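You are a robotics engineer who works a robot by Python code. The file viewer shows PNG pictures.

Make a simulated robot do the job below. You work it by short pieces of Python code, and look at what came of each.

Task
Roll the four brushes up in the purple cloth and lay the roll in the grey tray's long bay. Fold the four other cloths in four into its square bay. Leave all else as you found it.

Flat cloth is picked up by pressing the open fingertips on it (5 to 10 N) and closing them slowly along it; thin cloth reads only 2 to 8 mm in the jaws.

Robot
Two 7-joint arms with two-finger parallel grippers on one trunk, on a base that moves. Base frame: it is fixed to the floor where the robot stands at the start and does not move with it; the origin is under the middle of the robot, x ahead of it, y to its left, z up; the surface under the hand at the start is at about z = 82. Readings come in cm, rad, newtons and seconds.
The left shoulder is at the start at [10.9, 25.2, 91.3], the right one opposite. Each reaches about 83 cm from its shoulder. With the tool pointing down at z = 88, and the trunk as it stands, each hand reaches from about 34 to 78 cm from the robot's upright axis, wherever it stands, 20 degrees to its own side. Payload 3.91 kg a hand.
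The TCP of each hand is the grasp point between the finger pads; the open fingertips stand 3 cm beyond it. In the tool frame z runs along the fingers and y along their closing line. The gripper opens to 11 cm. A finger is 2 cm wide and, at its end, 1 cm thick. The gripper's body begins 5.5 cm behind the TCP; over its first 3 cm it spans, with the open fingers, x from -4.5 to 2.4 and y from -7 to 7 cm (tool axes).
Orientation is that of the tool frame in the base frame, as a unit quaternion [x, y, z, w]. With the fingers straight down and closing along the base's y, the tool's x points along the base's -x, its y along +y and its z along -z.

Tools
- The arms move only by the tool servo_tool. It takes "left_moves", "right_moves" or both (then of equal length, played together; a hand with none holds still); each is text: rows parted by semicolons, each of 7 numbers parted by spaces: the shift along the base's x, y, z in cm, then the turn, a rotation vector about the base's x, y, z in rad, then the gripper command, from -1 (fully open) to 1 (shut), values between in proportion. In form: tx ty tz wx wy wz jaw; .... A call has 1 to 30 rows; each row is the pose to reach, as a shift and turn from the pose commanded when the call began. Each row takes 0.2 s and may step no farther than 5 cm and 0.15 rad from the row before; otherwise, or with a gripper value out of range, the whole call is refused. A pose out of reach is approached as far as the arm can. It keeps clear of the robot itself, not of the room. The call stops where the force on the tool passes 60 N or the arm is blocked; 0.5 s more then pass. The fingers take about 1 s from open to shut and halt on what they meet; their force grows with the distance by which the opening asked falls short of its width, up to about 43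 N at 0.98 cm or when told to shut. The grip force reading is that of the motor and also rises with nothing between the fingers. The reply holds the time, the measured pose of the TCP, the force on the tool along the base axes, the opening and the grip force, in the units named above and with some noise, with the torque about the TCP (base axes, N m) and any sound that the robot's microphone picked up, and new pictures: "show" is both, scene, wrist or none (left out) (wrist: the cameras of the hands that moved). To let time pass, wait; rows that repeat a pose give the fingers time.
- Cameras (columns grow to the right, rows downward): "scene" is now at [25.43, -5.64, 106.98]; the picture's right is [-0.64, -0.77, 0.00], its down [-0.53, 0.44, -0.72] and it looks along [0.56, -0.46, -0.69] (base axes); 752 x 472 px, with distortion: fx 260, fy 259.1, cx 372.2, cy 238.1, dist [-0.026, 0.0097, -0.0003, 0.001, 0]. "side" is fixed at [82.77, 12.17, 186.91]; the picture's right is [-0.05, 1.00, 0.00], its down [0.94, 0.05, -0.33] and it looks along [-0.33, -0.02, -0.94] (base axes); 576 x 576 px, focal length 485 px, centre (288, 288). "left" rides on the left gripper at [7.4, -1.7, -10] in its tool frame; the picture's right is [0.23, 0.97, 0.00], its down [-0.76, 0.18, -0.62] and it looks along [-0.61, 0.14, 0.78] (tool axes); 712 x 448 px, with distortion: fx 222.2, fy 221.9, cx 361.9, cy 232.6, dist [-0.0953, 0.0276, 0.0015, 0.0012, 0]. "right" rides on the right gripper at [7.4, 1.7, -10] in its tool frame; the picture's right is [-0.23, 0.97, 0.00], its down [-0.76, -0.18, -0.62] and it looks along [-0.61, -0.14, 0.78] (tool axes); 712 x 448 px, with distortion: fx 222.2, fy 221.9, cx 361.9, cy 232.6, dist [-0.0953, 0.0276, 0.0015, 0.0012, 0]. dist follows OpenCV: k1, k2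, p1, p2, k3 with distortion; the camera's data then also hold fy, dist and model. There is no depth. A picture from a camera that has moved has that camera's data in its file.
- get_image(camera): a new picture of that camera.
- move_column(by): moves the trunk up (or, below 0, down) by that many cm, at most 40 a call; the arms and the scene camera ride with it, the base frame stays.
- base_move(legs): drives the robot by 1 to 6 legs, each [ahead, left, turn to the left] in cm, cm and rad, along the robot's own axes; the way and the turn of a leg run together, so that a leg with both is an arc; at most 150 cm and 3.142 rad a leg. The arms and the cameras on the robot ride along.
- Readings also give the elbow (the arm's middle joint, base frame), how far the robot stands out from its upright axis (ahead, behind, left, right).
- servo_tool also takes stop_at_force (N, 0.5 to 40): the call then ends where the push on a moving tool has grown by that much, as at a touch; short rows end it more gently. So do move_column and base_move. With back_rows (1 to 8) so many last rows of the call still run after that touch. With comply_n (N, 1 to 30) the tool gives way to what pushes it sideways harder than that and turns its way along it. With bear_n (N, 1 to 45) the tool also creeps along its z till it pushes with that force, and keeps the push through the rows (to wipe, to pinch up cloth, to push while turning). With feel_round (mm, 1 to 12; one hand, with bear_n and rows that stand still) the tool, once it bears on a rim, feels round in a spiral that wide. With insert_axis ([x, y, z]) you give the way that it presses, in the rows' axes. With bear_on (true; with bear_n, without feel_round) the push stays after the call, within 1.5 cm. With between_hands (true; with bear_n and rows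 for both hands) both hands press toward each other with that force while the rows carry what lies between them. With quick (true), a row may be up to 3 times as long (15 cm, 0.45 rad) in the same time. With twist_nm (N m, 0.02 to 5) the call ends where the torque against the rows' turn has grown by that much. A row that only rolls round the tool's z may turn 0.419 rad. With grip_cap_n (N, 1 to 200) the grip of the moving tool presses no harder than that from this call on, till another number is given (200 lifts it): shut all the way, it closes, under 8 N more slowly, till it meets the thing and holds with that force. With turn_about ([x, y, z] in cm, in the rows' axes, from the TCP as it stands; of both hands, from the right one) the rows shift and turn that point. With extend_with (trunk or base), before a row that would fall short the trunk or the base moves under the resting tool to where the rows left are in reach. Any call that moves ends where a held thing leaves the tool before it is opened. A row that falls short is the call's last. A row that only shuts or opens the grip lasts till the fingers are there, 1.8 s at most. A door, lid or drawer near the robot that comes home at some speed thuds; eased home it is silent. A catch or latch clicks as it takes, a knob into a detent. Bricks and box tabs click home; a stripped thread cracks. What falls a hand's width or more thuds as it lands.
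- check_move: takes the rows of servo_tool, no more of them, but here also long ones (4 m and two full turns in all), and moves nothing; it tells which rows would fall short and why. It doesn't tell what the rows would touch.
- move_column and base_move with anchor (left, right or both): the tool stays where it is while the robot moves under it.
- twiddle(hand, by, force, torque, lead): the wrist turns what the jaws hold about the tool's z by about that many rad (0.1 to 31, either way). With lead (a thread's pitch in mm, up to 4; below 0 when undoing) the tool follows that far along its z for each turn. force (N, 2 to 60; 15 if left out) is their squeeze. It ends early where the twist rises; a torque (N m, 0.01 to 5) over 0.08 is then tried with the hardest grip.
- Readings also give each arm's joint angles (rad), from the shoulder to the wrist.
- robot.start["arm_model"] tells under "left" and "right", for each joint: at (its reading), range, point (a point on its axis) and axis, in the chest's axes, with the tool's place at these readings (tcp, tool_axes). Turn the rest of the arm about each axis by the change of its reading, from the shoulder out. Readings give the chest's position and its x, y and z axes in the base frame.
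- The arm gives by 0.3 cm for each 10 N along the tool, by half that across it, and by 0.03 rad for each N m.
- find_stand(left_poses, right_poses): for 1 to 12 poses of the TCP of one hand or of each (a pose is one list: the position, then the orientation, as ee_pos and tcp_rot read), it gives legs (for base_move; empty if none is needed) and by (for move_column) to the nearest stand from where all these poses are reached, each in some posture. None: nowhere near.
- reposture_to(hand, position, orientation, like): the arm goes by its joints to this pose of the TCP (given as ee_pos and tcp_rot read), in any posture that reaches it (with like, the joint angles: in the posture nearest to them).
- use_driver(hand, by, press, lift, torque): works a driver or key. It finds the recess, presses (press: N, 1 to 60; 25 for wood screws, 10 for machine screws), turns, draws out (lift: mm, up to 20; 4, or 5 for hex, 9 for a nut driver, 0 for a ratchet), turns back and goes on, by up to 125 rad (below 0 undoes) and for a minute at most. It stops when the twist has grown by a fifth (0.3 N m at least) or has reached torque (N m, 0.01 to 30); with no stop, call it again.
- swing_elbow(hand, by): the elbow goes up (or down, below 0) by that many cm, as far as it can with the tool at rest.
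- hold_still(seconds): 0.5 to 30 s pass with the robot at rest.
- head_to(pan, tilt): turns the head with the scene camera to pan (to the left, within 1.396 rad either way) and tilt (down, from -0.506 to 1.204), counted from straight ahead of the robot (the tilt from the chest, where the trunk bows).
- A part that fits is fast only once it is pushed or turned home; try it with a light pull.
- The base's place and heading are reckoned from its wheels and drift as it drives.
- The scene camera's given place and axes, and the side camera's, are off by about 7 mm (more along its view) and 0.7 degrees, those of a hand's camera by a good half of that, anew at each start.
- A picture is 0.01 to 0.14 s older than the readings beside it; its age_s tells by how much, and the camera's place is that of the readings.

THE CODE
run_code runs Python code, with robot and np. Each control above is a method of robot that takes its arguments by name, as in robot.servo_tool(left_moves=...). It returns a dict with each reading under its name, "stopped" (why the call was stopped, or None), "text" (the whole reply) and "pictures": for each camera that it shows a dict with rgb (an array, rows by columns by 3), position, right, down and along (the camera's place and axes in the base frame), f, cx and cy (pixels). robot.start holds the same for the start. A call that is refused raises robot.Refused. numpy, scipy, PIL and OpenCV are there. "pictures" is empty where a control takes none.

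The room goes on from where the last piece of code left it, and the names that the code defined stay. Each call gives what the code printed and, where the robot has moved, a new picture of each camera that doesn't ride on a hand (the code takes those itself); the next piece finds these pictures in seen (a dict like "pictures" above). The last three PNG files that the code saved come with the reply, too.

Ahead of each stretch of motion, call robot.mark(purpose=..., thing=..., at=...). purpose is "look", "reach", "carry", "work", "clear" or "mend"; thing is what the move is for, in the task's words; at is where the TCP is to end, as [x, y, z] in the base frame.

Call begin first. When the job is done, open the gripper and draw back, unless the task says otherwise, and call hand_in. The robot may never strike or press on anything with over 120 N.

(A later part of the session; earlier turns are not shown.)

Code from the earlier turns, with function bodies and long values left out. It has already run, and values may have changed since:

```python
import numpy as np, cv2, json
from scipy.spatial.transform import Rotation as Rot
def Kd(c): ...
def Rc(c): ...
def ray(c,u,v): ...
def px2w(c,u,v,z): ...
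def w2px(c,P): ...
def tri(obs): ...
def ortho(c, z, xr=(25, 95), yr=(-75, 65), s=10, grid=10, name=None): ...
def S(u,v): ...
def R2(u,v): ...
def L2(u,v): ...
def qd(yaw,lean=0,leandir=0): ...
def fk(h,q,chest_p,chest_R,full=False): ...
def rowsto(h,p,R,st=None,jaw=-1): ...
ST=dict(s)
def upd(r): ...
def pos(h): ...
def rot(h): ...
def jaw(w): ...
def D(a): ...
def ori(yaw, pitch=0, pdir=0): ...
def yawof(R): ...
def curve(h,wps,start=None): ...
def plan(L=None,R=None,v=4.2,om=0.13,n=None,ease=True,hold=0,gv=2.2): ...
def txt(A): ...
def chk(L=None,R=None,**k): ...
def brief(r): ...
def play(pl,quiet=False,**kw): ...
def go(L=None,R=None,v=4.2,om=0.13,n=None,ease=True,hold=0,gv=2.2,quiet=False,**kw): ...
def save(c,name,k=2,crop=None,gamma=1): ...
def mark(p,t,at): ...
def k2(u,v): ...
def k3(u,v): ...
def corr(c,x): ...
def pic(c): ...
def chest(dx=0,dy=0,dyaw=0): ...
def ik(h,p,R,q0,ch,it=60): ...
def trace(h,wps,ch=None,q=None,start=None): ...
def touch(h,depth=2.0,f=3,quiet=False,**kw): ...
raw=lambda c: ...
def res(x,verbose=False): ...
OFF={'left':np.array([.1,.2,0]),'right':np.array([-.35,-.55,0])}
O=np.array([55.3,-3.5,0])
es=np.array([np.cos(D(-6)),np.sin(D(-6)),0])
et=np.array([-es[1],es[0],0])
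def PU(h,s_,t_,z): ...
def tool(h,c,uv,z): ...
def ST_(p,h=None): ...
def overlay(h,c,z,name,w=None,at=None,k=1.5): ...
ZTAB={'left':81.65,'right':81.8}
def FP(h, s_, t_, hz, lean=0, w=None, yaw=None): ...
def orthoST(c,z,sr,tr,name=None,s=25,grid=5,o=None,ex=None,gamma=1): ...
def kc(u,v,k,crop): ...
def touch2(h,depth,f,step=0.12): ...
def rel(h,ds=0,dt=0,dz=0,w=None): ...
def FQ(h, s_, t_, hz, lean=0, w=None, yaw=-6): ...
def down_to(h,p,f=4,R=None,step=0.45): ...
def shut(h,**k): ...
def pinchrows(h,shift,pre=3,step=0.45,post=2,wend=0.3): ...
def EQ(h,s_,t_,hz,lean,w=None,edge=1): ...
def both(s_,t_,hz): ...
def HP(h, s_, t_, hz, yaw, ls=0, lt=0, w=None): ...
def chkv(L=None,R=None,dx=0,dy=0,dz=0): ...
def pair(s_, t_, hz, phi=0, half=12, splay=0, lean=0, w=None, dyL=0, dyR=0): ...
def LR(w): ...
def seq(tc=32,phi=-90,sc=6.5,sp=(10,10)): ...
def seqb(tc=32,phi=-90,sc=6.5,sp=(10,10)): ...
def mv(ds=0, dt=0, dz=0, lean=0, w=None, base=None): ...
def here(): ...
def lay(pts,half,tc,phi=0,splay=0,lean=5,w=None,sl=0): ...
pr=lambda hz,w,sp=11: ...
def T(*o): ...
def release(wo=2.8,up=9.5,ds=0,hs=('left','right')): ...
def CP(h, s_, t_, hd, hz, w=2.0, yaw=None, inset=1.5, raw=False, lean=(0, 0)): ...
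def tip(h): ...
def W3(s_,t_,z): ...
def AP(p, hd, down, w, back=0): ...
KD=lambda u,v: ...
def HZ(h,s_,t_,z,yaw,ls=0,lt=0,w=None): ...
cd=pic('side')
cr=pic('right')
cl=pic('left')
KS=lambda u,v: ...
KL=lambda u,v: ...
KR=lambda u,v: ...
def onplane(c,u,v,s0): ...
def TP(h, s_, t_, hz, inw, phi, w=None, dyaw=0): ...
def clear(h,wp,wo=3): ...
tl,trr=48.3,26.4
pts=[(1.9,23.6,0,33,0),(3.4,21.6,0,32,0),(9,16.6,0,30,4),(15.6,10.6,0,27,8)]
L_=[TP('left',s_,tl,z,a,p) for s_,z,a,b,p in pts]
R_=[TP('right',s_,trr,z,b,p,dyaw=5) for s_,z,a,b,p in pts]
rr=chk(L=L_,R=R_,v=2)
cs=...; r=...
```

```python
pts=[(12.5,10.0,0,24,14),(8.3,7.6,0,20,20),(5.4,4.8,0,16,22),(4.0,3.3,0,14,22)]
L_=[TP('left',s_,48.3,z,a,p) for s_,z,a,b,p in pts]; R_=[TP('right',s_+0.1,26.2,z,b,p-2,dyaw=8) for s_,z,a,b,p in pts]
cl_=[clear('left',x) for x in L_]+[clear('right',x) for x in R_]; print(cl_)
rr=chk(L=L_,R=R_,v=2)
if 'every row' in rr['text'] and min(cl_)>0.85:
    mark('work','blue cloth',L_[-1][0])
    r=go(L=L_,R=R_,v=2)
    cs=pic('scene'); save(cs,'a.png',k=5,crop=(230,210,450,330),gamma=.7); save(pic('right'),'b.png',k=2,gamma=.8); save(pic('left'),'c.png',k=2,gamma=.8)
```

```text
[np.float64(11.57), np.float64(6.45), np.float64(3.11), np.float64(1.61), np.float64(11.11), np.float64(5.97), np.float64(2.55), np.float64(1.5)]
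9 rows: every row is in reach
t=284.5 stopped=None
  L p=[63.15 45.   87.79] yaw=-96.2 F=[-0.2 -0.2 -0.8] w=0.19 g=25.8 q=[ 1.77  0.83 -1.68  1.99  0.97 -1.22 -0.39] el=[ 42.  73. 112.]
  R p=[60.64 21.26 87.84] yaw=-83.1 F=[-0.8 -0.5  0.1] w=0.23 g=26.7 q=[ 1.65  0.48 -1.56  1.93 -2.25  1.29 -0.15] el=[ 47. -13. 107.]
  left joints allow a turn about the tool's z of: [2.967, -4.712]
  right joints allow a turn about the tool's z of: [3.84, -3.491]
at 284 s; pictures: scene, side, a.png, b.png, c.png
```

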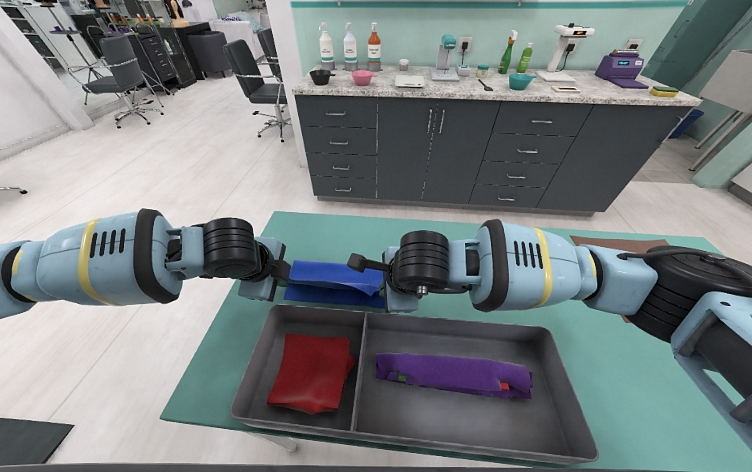

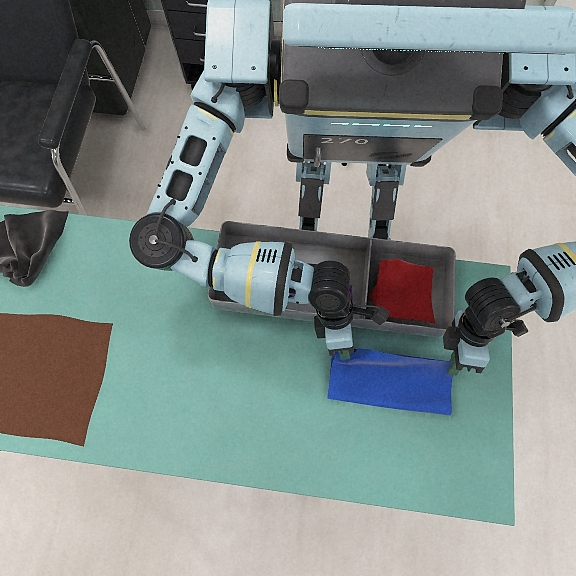

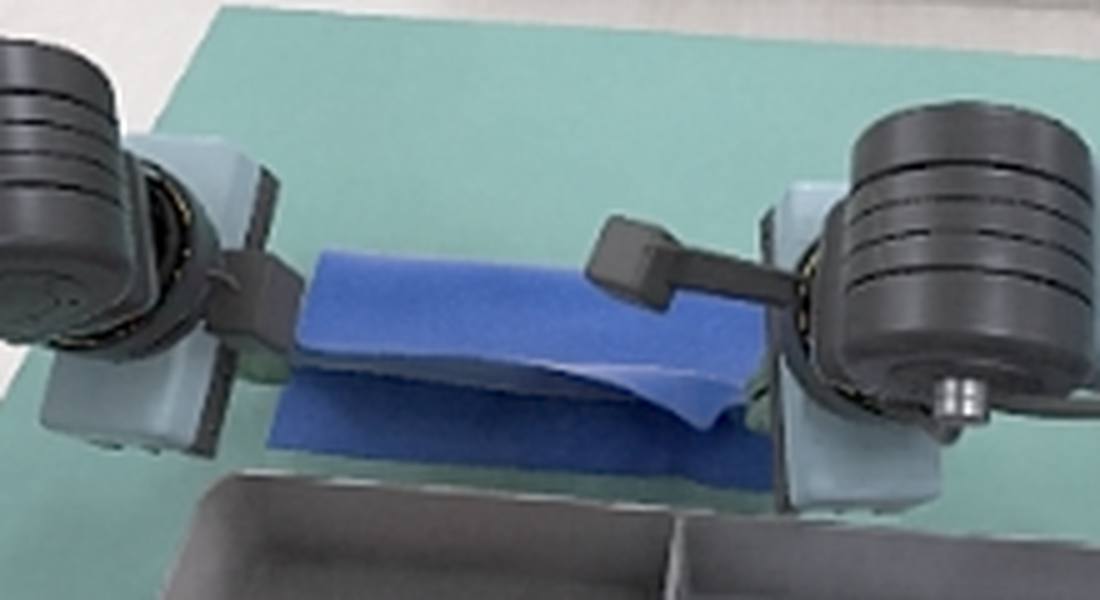

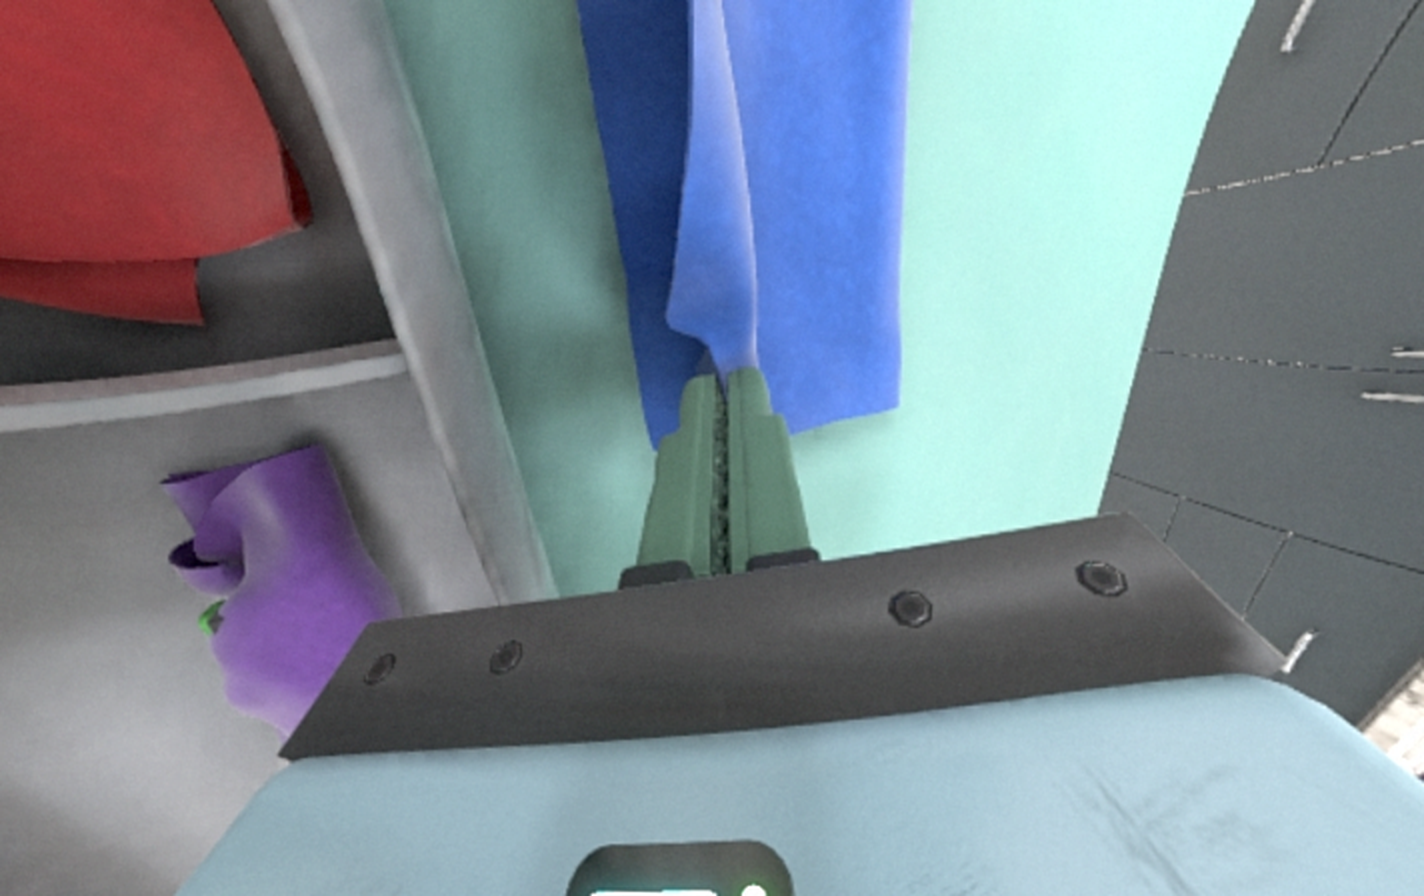

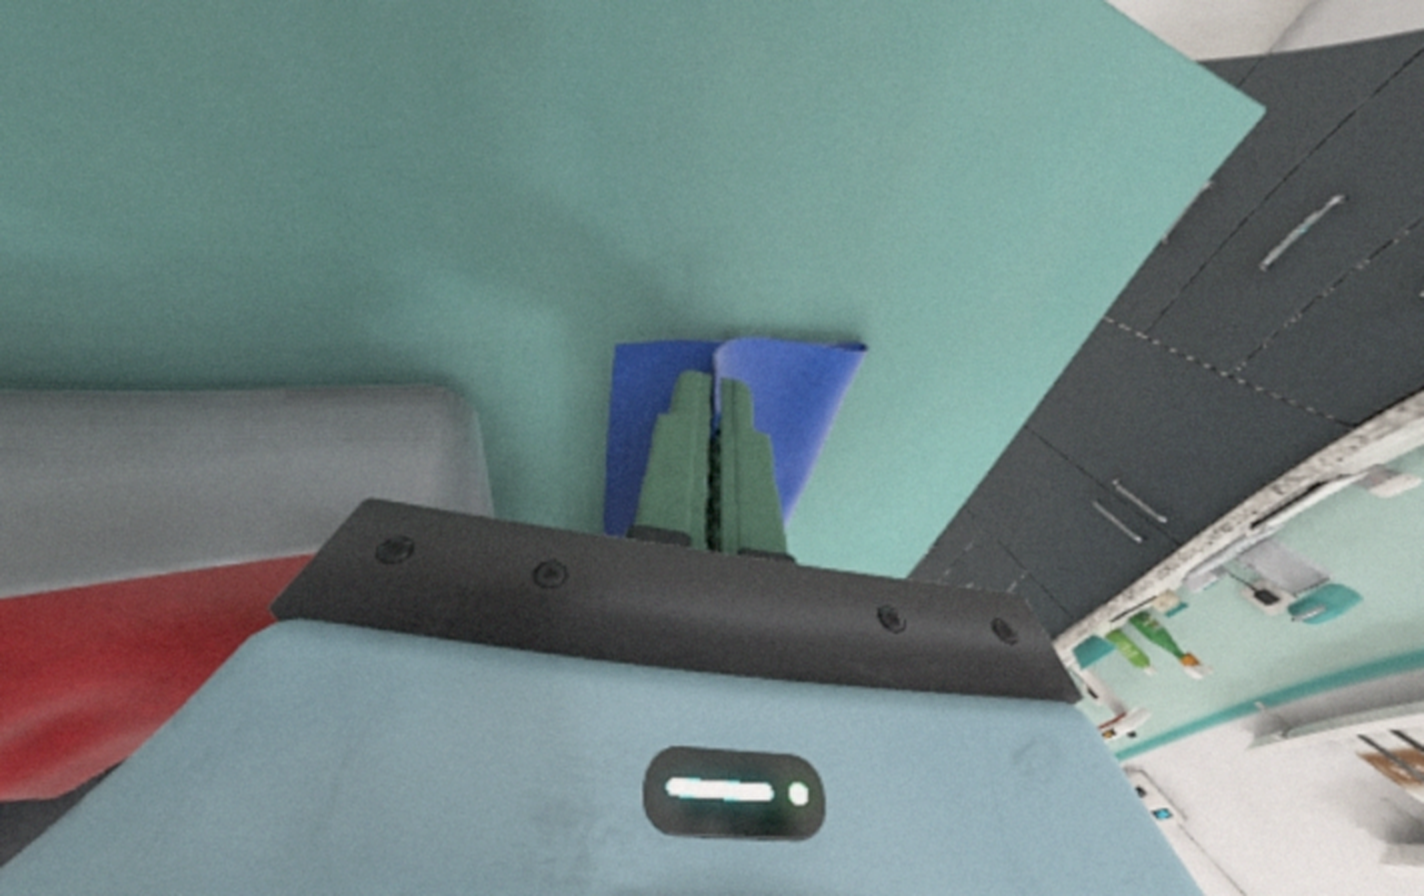

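```python
L_=[TP('left',3.2,48.3,3.7,0,27,0)]; R_=[TP('right',3.3,26.2,3.5,14,25,0,dyaw=8)]
L2=[TP('left',3.0,48.3,3.8,0,27,3.0),TP('left',2.2,48.6,5.8,0,24,3.2),TP('left',3,48,9.5,2,14,3.6)]
R2=[TP('right',3.1,26.2,3.6,14,25,3.0,dyaw=8),TP('right',2.3,25.7,5.6,14,22,3.2,dyaw=7),TP('right',2.5,26,9.5,10,14,3.6)]
cl_=[float(clear('left',x)) for x in L_+L2]+[float(clear('right',x)) for x in R_+R2]; print(cl_)
if min(cl_)>0.85:
    mark('work','blue cloth',L_[-1][0])
    pl=plan(L_,R_,v=1,om=.06,ease=False)
    mark('clear','blue cloth',L2[-1][0])
    r=go(L=L_+L2,R=R_+R2,v=1.6,gv=1.2,om=.07)
    cs=pic('scene'); save(cs,'a.png',k=5,crop=(230,210,450,330),gamma=.7); save(pic('right'),'b.png',k=2,gamma=.8); orthoST(pic('side'),82,(-5,25),(15,60),'c.png',s=20,gamma=.7)
```

```text
[0.68, 0.54, 0.9, 4.7, 0.83, 0.69, 0.98, 4.46]
at 284 s; pictures: none, as the robot has not moved
```

```python
L_=[TP('left',3.3,48.3,4.1,0,26,0)]; R_=[TP('right',3.4,26.2,3.9,14,24,0,dyaw=8)]
L2=[TP('left',3.1,48.3,4.2,0,26,2.8),TP('left',2.4,48.6,6.2,0,23,3.0),TP('left',3,48,9.5,2,14,3.6)]
R2=[TP('right',3.2,26.2,4.0,14,24,2.8,dyaw=8),TP('right',2.5,25.7,6.0,14,21,3.0,dyaw=7),TP('right',2.5,26,9.5,10,14,3.6)]
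cl_=[float(clear('left',x)) for x in L_+L2]+[float(clear('right',x)) for x in R_+R2]; print(cl_)
if min(cl_)>0.85:
    mark('clear','blue cloth',L2[-1][0])
    r=go(L=L_+L2,R=R_+R2,v=1.6,gv=1.2,om=.07)
    cs=pic('scene'); save(cs,'a.png',k=5,crop=(230,210,450,330),gamma=.7); save(pic('right'),'b.png',k=2,gamma=.8); orthoST(pic('side'),82,(-5,25),(15,60),'c.png',s=20,gamma=.7)
```

```text
[1.06, 0.9, 1.31, 4.7, 1.19, 1.03, 1.37, 4.46]
t=287.0 stopped=None
  L p=[62.56 44.97 94.08] yaw=-96.5 F=[-0.3 -0.2 -0.6] w=3.57 g=0.1 q=[ 1.9   0.83 -1.61  1.97  1.28 -1.35 -0.51] el=[ 43.  73. 115.]
  R p=[59.36 21.44 94.19] yaw=-93.7 F=[-0.6 -0.2  0. ] w=3.53 g=0.1 q=[ 1.74  0.43 -1.44  1.94 -2.01  1.5  -0.01] el=[ 49. -12. 110.]
  left joints allow a turn about the tool's z of: [2.443, -3.84]
  right joints allow a turn about the tool's z of: [3.316, -3.142]
at 287 s; pictures: scene, side, a.png, b.png, c.png
```

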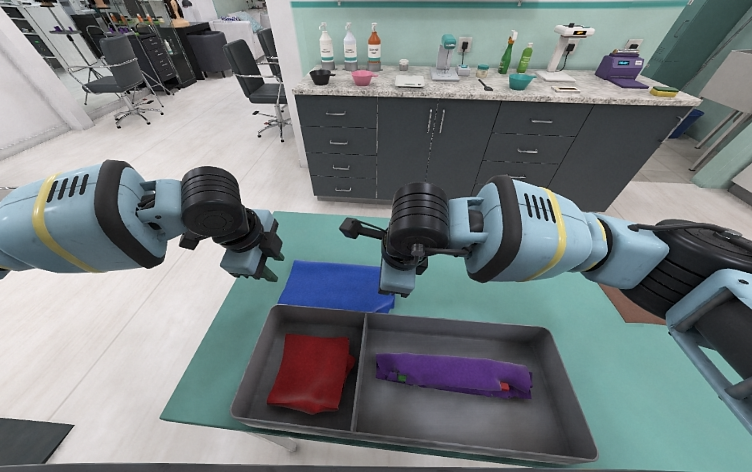

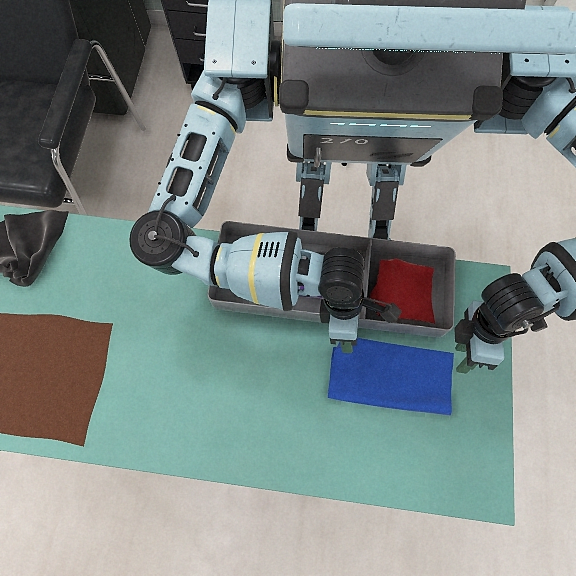

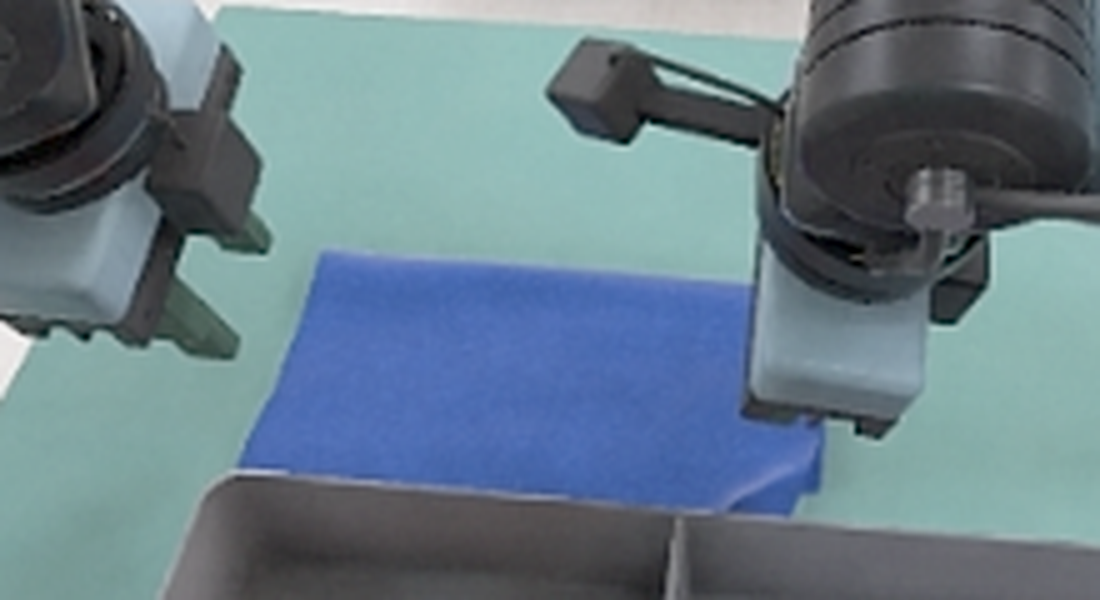

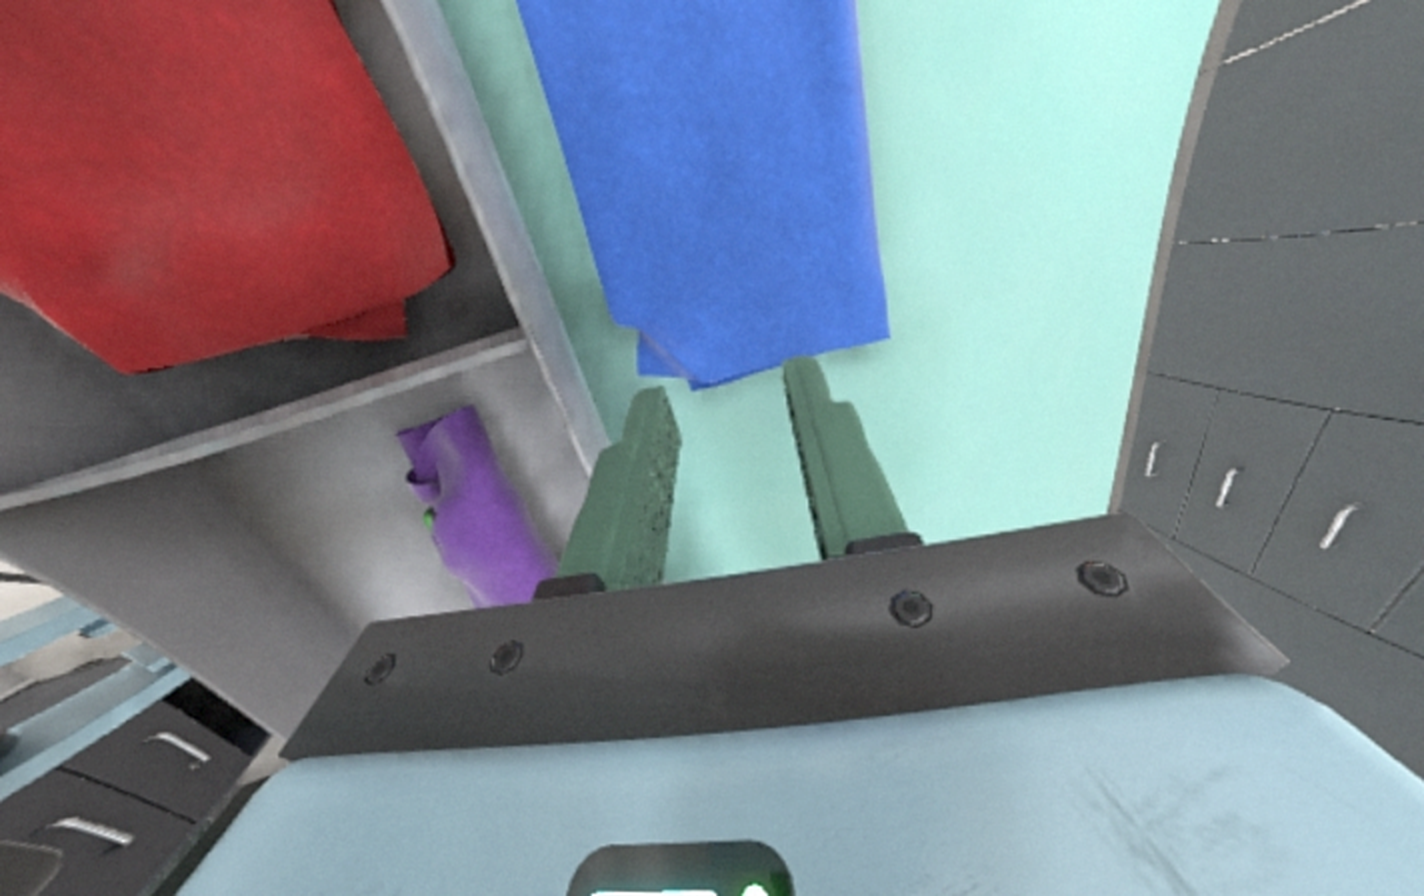

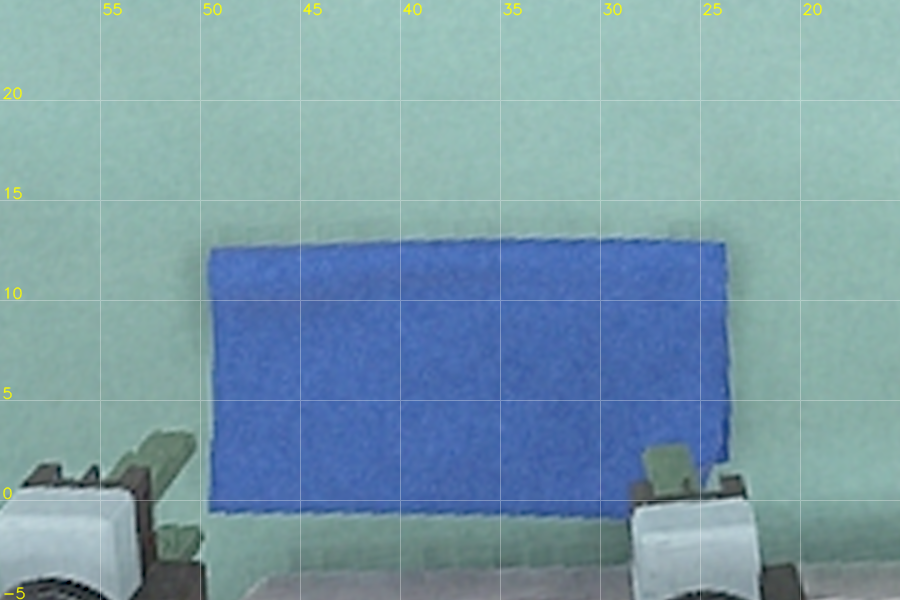

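```python
def roll(wp,a):
    p,R,w=wp; t=p+R.apply([0,0,3]); ax=R.apply([1,0,0]); ax[2]=0; ax/=np.linalg.norm(ax); R2=Rot.from_rotvec(ax*a)*R
    return (t-R2.apply([0,0,3]),R2,w)
def P2(sc,tc,hz,half,sp,w,rl=(0,-0.011)):
    a,b=pair(sc,tc,hz,-90,half,sp,0,w); return roll(a,rl[0]),roll(b,rl[1])
print(pair(7,36.7,0,-90,4.2,(13,10))[1][1].apply([1,0,0]))
w=[pair(5.5,37,8,-45,8.5,(7,9),4,4.0),P2(7.0,36.7,2.5,4.2,(13,10),4.0)]
print(clear('right',P2(7.0,36.7,0.2,4.2,(13,10),4.0)[1]),clear('right',w[0][1]))
rr=chk(**LR(w)); r2=chkv(**LR(w+[P2(7.0,36.7,0,4.2,(13,10),4.0)]))
if 'every row' in rr['text'] and 'every row' in r2['text']:
    mark('reach','blue cloth',w[-1][0][0])
    r=go(**LR(w))
    for h,n in(('left','a.png'),('right','b.png')):
        c=pic(h); orthoST(c,82.0,(-5,18),(20,55),n,s=30,gamma=.8)
    print([ST_(tip(h)) for h in('left','right')])
```

```text
[ 0.98 -0.1   0.17]
0.96 3.29
14 rows: every row is in reach
(0, 0, 0) every row is in reach
t=290.3 stopped=None
  L p=[70.94 32.57 87.06] yaw=174.3 F=[0.2 0.3 0.6] w=3.88 g=0.1 q=[ 1.8   0.1  -1.62  0.83  1.62 -1.58 -2.51] el=[ 51.  50. 111.]
  R p=[61.09 32.6  87.23] yaw=173.9 F=[-0.3 -0.1  0. ] w=4.10 g=0.1 q=[ 1.57 -0.03 -1.39  1.39 -2.19  1.66  1.45] el=[ 49.   4. 104.]
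  left joints allow a turn about the tool's z of: [0.349, -5.585]
  right joints allow a turn about the tool's z of: [1.92, -4.538]
[array([11.12, 37.5 , 84.14]), array([ 2.5 , 36.48, 84.27])]
at 290 s; pictures: scene, side, a.png, b.png
```

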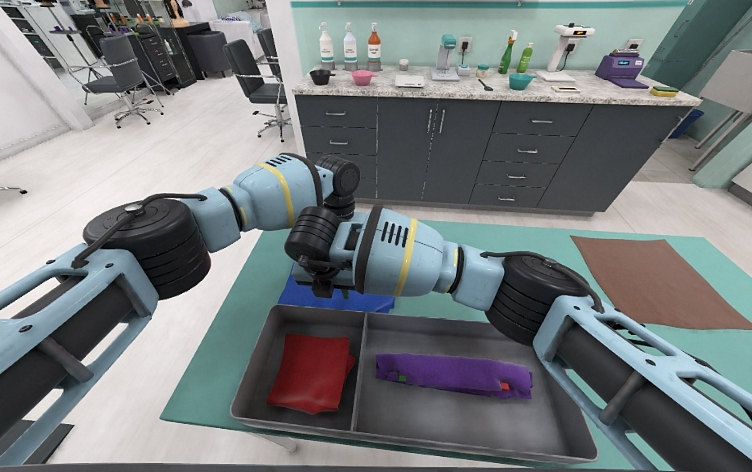

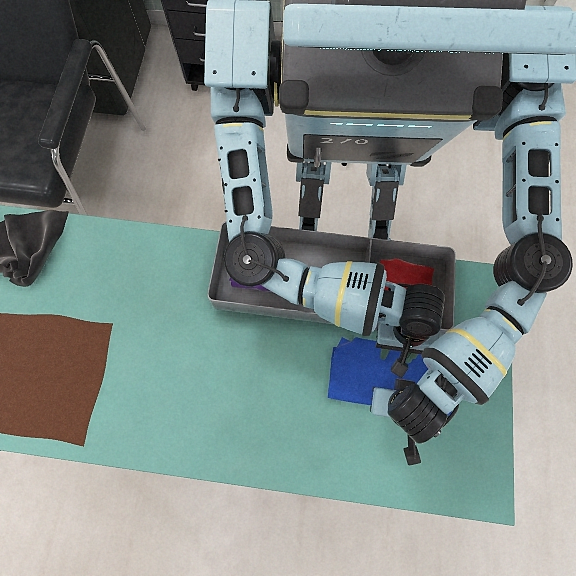

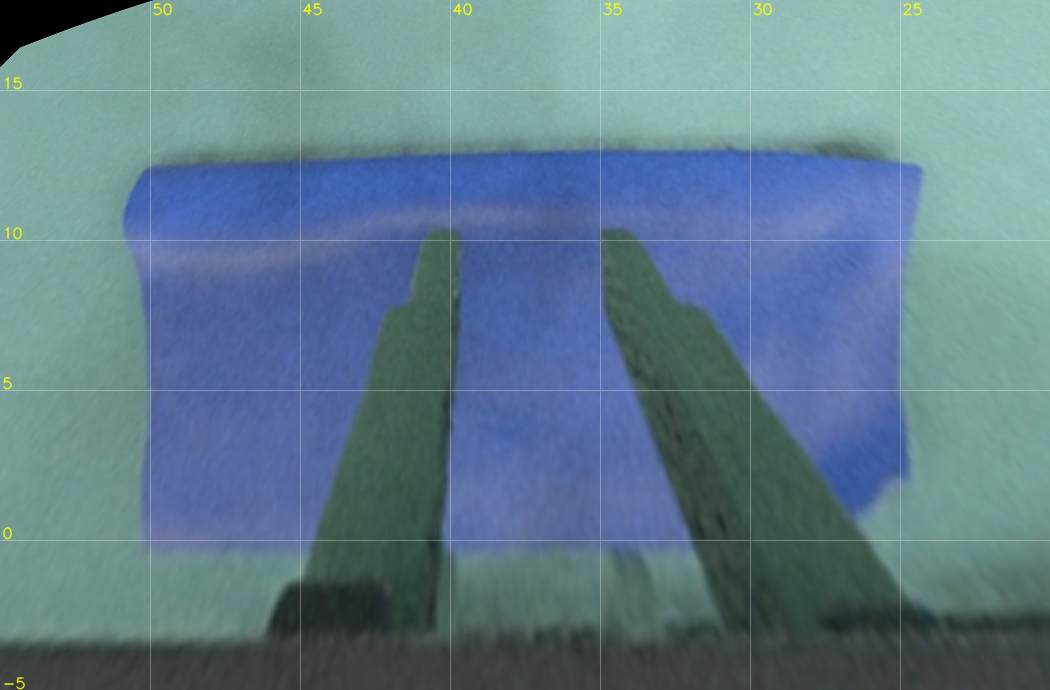

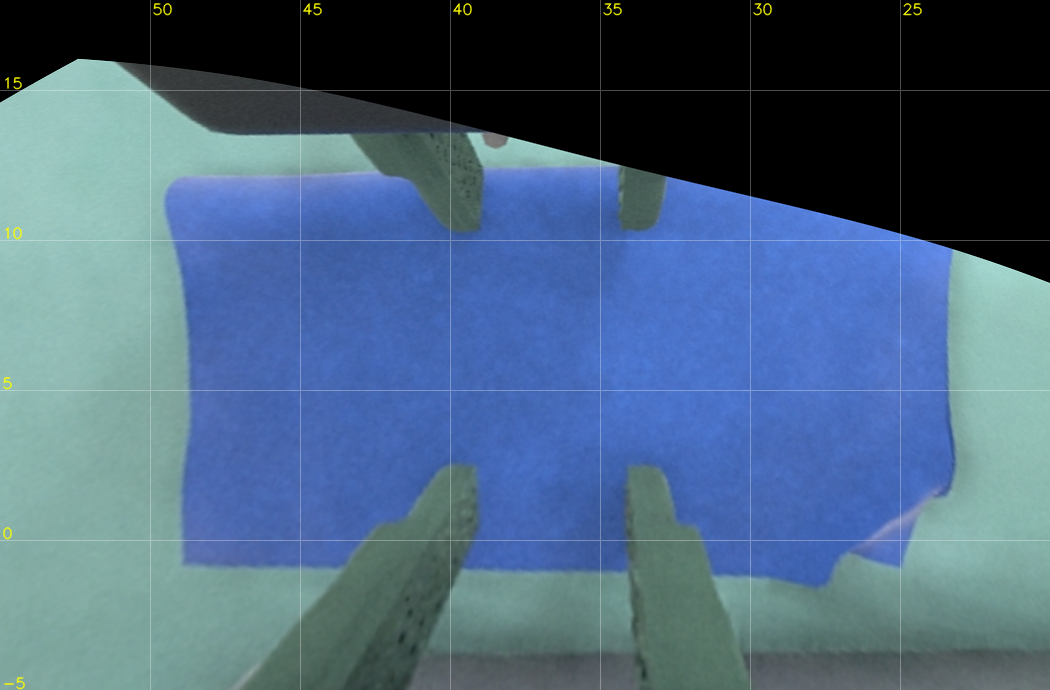

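```python
wl=P2(6.93,36.55,0.7,4.08,(14,10),4.0)[0]; wr=P2(6.93,36.3,0.7,4.08,(14,10),4.0)[1]
rr=chkv(L=[wl,(wl[0]-[0,0,.5],wl[1],4)],R=[wr,(wr[0]-[0,0,.5],wr[1],4)])
if 'every row' in rr['text']:
    mark('reach','blue cloth',wl[0])
    go(L=[wl],R=[wr],v=1.6,quiet=True)
    T0={h:np.array(ST[h+'_torque']) for h in('left','right')}
    mark('work','blue cloth',wl[0])
    r=play({h:np.array([rel(h)]*3) for h in('left','right')},bear_n=8)
    for h in('left','right'):
        F=np.array(ST[h+'_wrist_force']); Tq=np.array(ST[h+'_torque'])-T0[h]; Tt=Tq-np.cross(rot(h).apply([0,0,.03]),F)
        print(h,T0[h],ST[h+'_torque'],'offset along t',100*(Tt@es)/F[2])
```

```text
(0, 0, 0) every row is in reach
t=292.3 stopped=None
  L p=[70.65 32.39 84.87] yaw=174.0 F=[ 1.4  0.8 10.7] w=3.88 g=0.4 q=[ 1.76  0.06 -1.62  0.76  1.6  -1.57 -2.54] el=[ 51.  49. 110.]
  R p=[61.09 32.21 84.97] yaw=174.1 F=[-1.1 -0.2  9.2] w=4.03 g=0.0 q=[ 1.54 -0.02 -1.42  1.37 -2.21  1.61  1.44] el=[ 48.   3. 103.]
  left_mean force: [1.05, 0.33, 6.07]
  right_mean force: [-0.78, -0.17, 4.63]
  left joints allow a turn about the tool's z of: [0.349, -5.585]
  right joints allow a turn about the tool's z of: [1.92, -4.538]
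left [-0.03  0.03  0.02] [0.06, -0.07, 0.0] offset along t 0.6551987602998219
right [-0.01 -0.01  0.01] [-0.06, -0.01, 0.0] offset along t -0.413288997849306
at 292 s; pictures: scene, side
```

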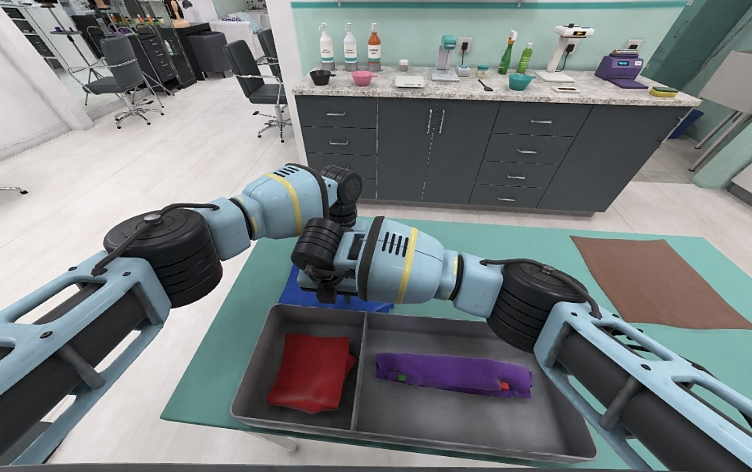

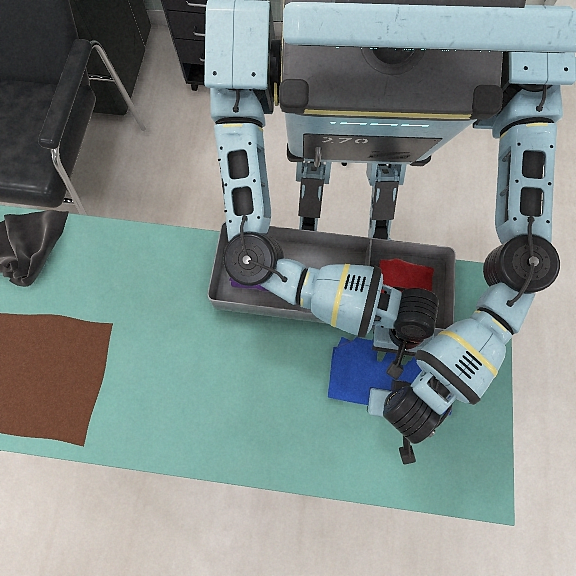

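```python
A={h:pinchrows(h,[0,0,0],pre=0) for h in('left','right')}
A['left'][:,3:6]=0.002*es; A['right'][:,3:6]=-0.001*es
r=play(A,bear_n=8)
for h,n in(('left','a.png'),('right','b.png')):
    c=pic(h); orthoST(c,82.0,(-5,18),(20,55),n,s=30,gamma=.8)
print([ST_(tip(h),h) for h in('left','right')])
```

```text
t=296.2 stopped=None
  L p=[70.61 32.41 84.87] yaw=173.9 F=[-0.7  1.2  7.2] w=0.23 g=26.3 q=[ 1.76  0.06 -1.62  0.76  1.59 -1.58 -2.54] el=[ 51.  49. 110.]
  R p=[61.13 32.2  84.99] yaw=174.2 F=[ 0.6 -0.1  9.8] w=0.38 g=27.3 q=[ 1.54 -0.02 -1.42  1.37 -2.21  1.61  1.44] el=[ 48.   3. 103.]
  left_mean force: [-0.04, 0.51, 8.02]
  right_mean force: [-0.06, -0.64, 7.96]
  left joints allow a turn about the tool's z of: [0.349, -5.585]
  right joints allow a turn about the tool's z of: [1.92, -4.538]
[array([10.86, 36.54, 81.96]), array([ 2.95, 36.35, 82.04])]
at 296 s; pictures: scene, side, a.png, b.png
```

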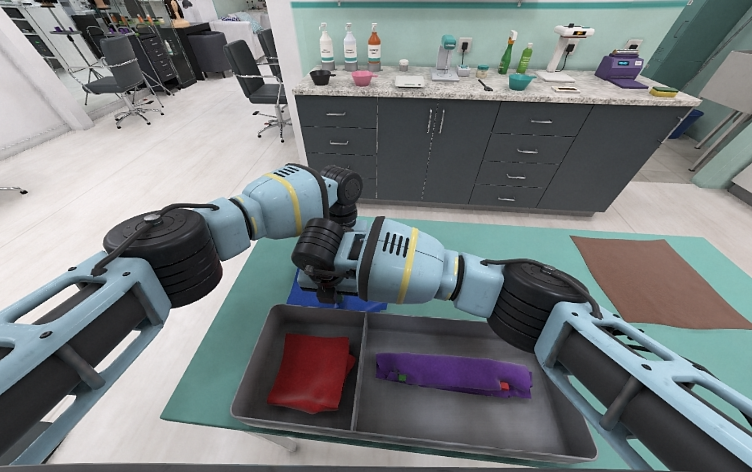

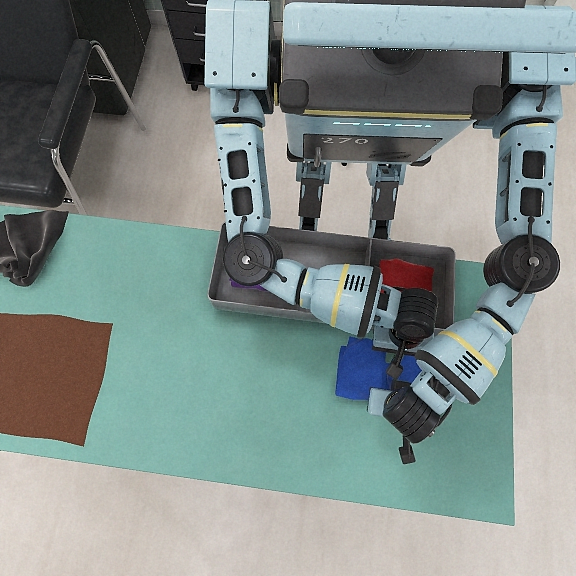

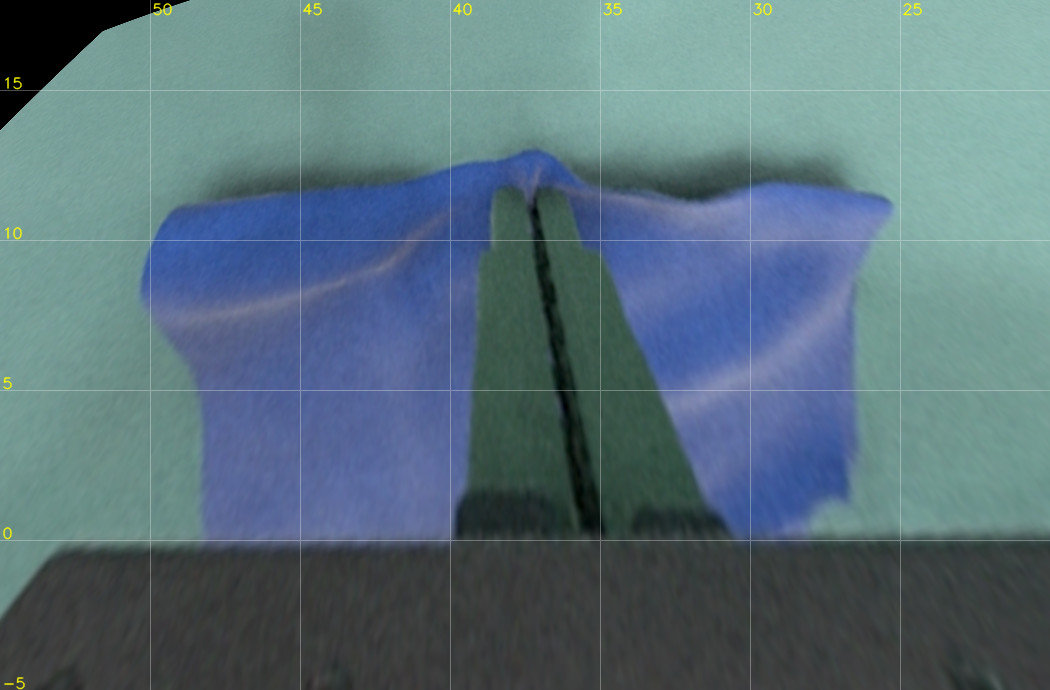

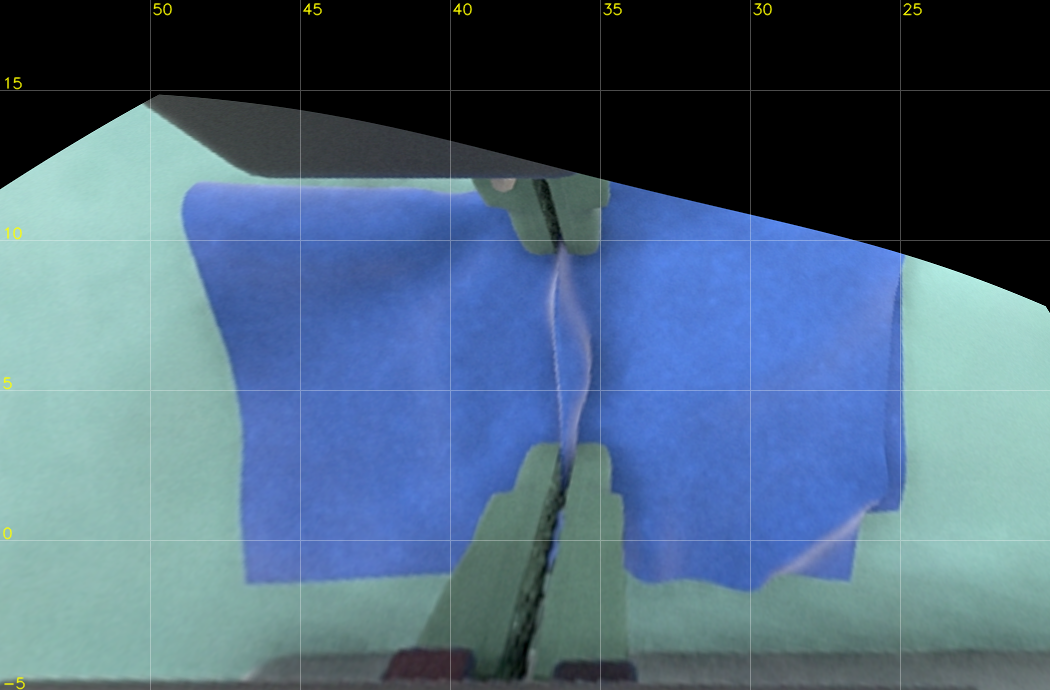

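```python
sp=(14,10.5)
w=[pair(6.95,36.5,4,-90,3.95,sp),pair(7,36.8,11,-72,3.9,sp),pair(5.8,37.4,14,-35,3.78,sp),pair(3.0,37.8,13.3,0,3.68,sp,2)]
rr=chk(**LR(w),v=3)
if 'every row' in rr['text']:
    mark('carry','blue cloth',w[-1][0][0])
    r=go(**LR(w),v=3)
    save(pic('left'),'a.png',k=4,crop=(250,60,480,280),gamma=.7); save(pic('right'),'b.png',k=3,crop=(200,0,520,280),gamma=.8); save(pic('scene'),'c.png',k=7,crop=(260,220,400,340),gamma=.6)
```

```text
16 rows: every row is in reach
t=299.9 stopped=None
  L p=[62.51 39.01 97.45] yaw=-96.4 F=[ 0.4 -0.1  0. ] w=0.23 g=25.8 q=[ 1.9   0.7  -1.5   1.79  1.62 -1.38 -0.6 ] el=[ 45.  69. 115.]
  R p=[61.4  29.3  97.61] yaw=-95.7 F=[-0.4  0.   0.1] w=0.38 g=26.1 q=[ 1.77  0.17 -1.32  1.56 -1.8   1.6  -0.12] el=[ 51.  -3. 111.]
  left joints allow a turn about the tool's z of: [2.269, -3.665]
  right joints allow a turn about the tool's z of: [3.316, -2.793]
at 300 s; pictures: scene, side, a.png, b.png, c.png
```

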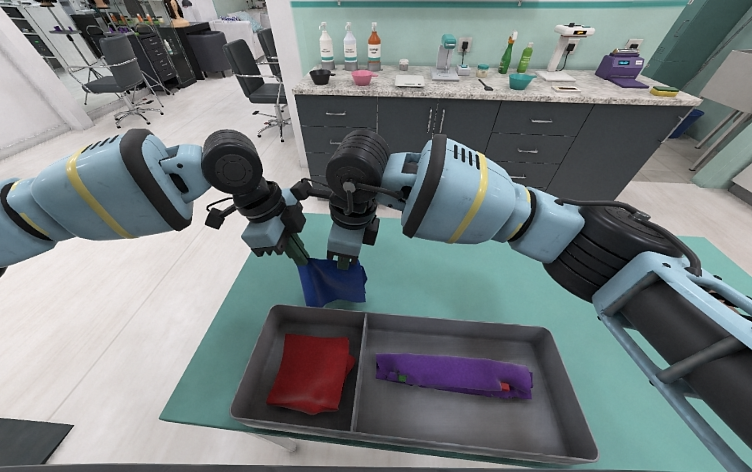

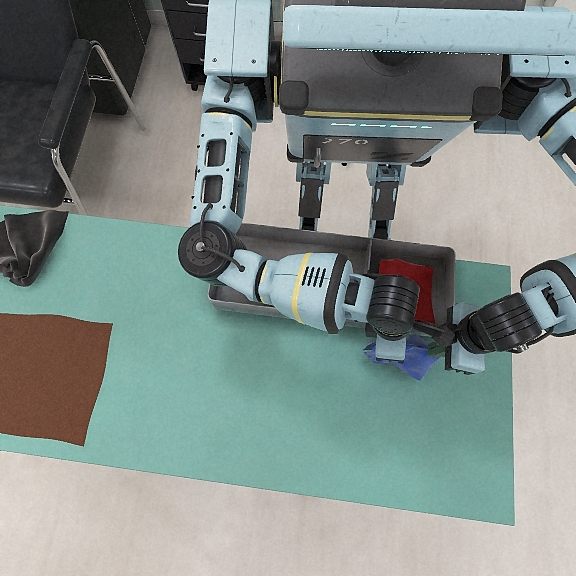

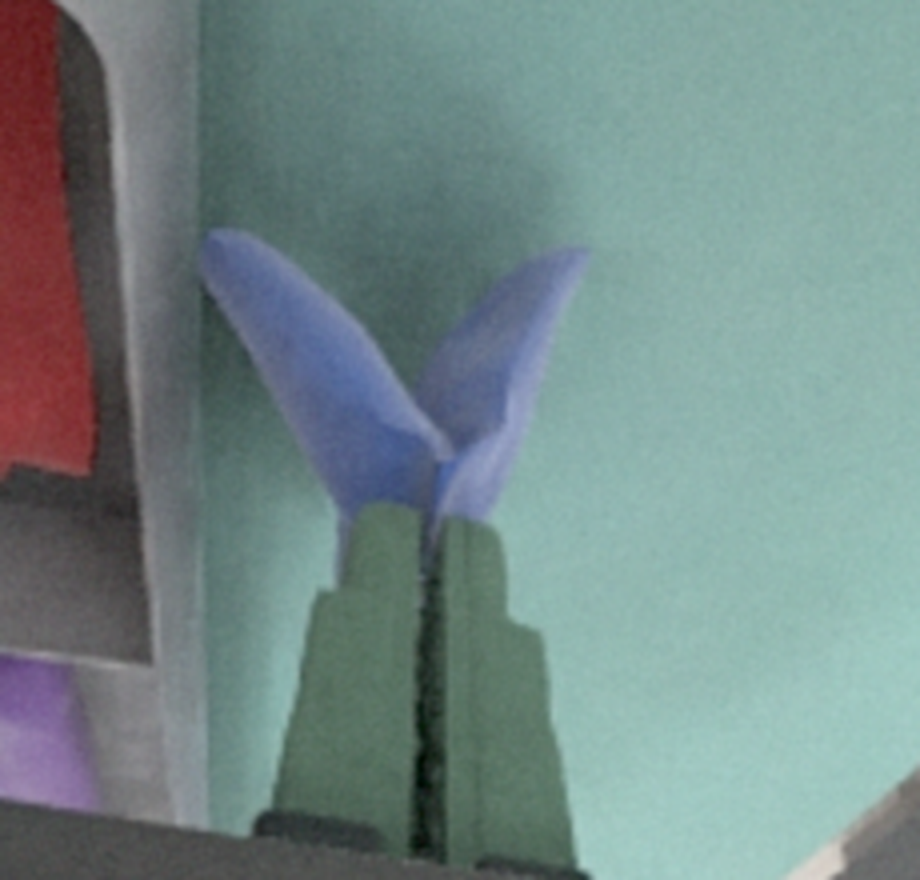

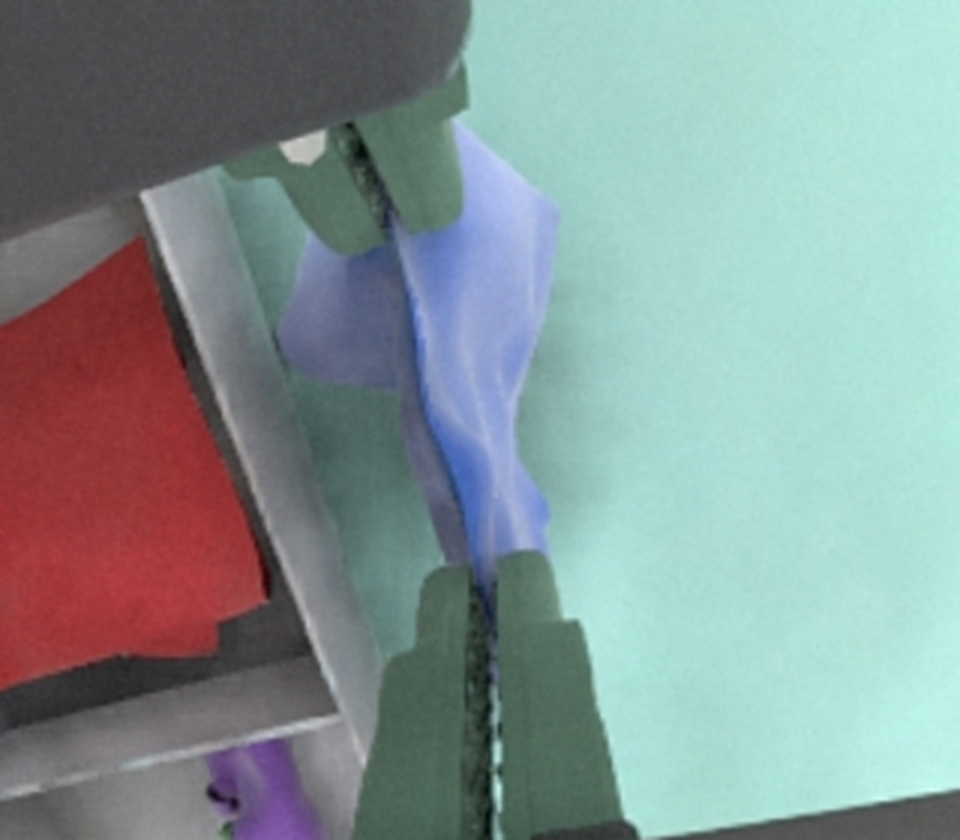

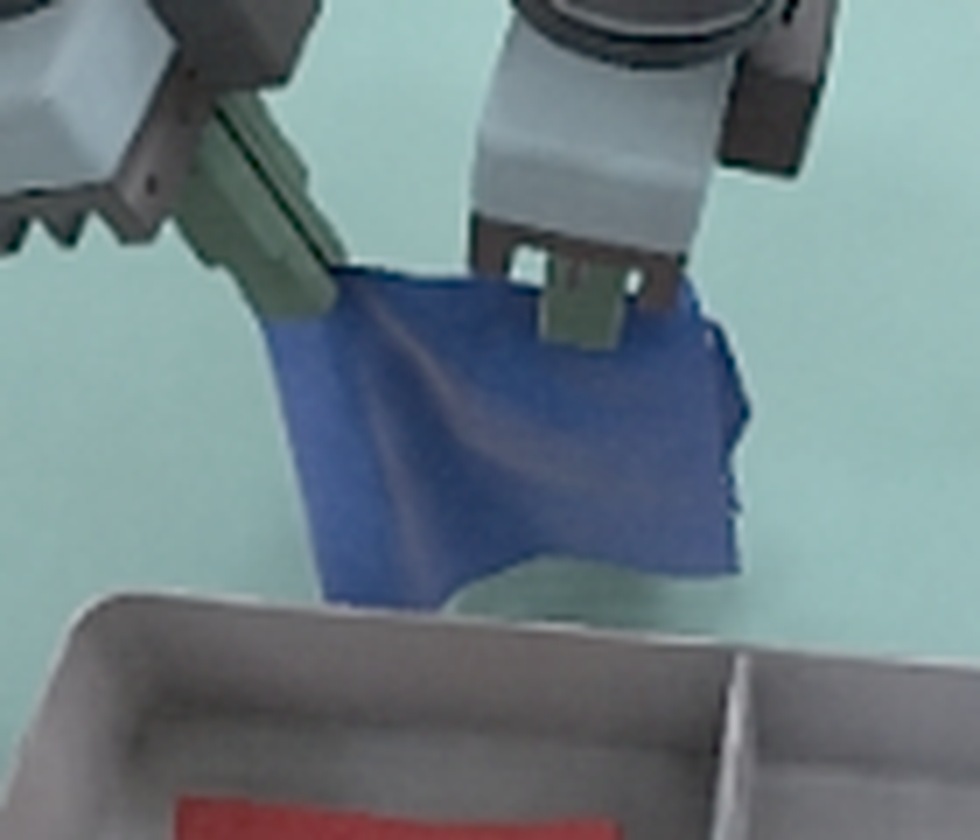

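```python
BAY2=[(1.0,12.4),(-3,11.2),(-9,9.4),(-13.5,7.6),(-16.2,5.2),(-17.4,3.2)]
w=[pair(s_,39.0 if i==0 else 39.3,z,0,3.68,sp,2) for i,(s_,z) in enumerate(BAY2)]
cl_=[float(clear(h,x)) for h,x in zip(('left','right'),w[-1])]; print(cl_)
rr=chk(**LR(w),v=1.8)
if 'every row' in rr['text'] and min(cl_)>0.7:
    mark('carry','blue cloth',w[-1][0][0])
    r=go(**LR(w),v=1.8)
    save(pic('left'),'a.png',k=2,gamma=.7); save(pic('right'),'b.png',k=2,gamma=.8); save(pic('side'),'c.png',k=8,crop=(350,210,480,345),gamma=.7)
```

```text
[0.97, 0.97]
15 rows: every row is in reach
t=304.2 stopped=None
  L p=[42.46 42.52 87.71] yaw=-96.6 F=[-0.1  0.1  0.2] w=0.23 g=26.2 q=[ 1.66  1.03 -1.68  2.47  1.19 -1.23 -0.21] el=[ 37.  77. 110.]
  R p=[41.08 33.01 87.94] yaw=-95.4 F=[-0.3 -0.2  0.1] w=0.38 g=26.7 q=[ 1.55  0.08 -1.58  2.05 -2.09  1.58  0.46] el=[ 48.   0. 103.]
  left joints allow a turn about the tool's z of: [2.793, -3.316]
  right joints allow a turn about the tool's z of: [2.793, -3.665]
at 304 s; pictures: scene, side, a.png, b.png, c.png
```

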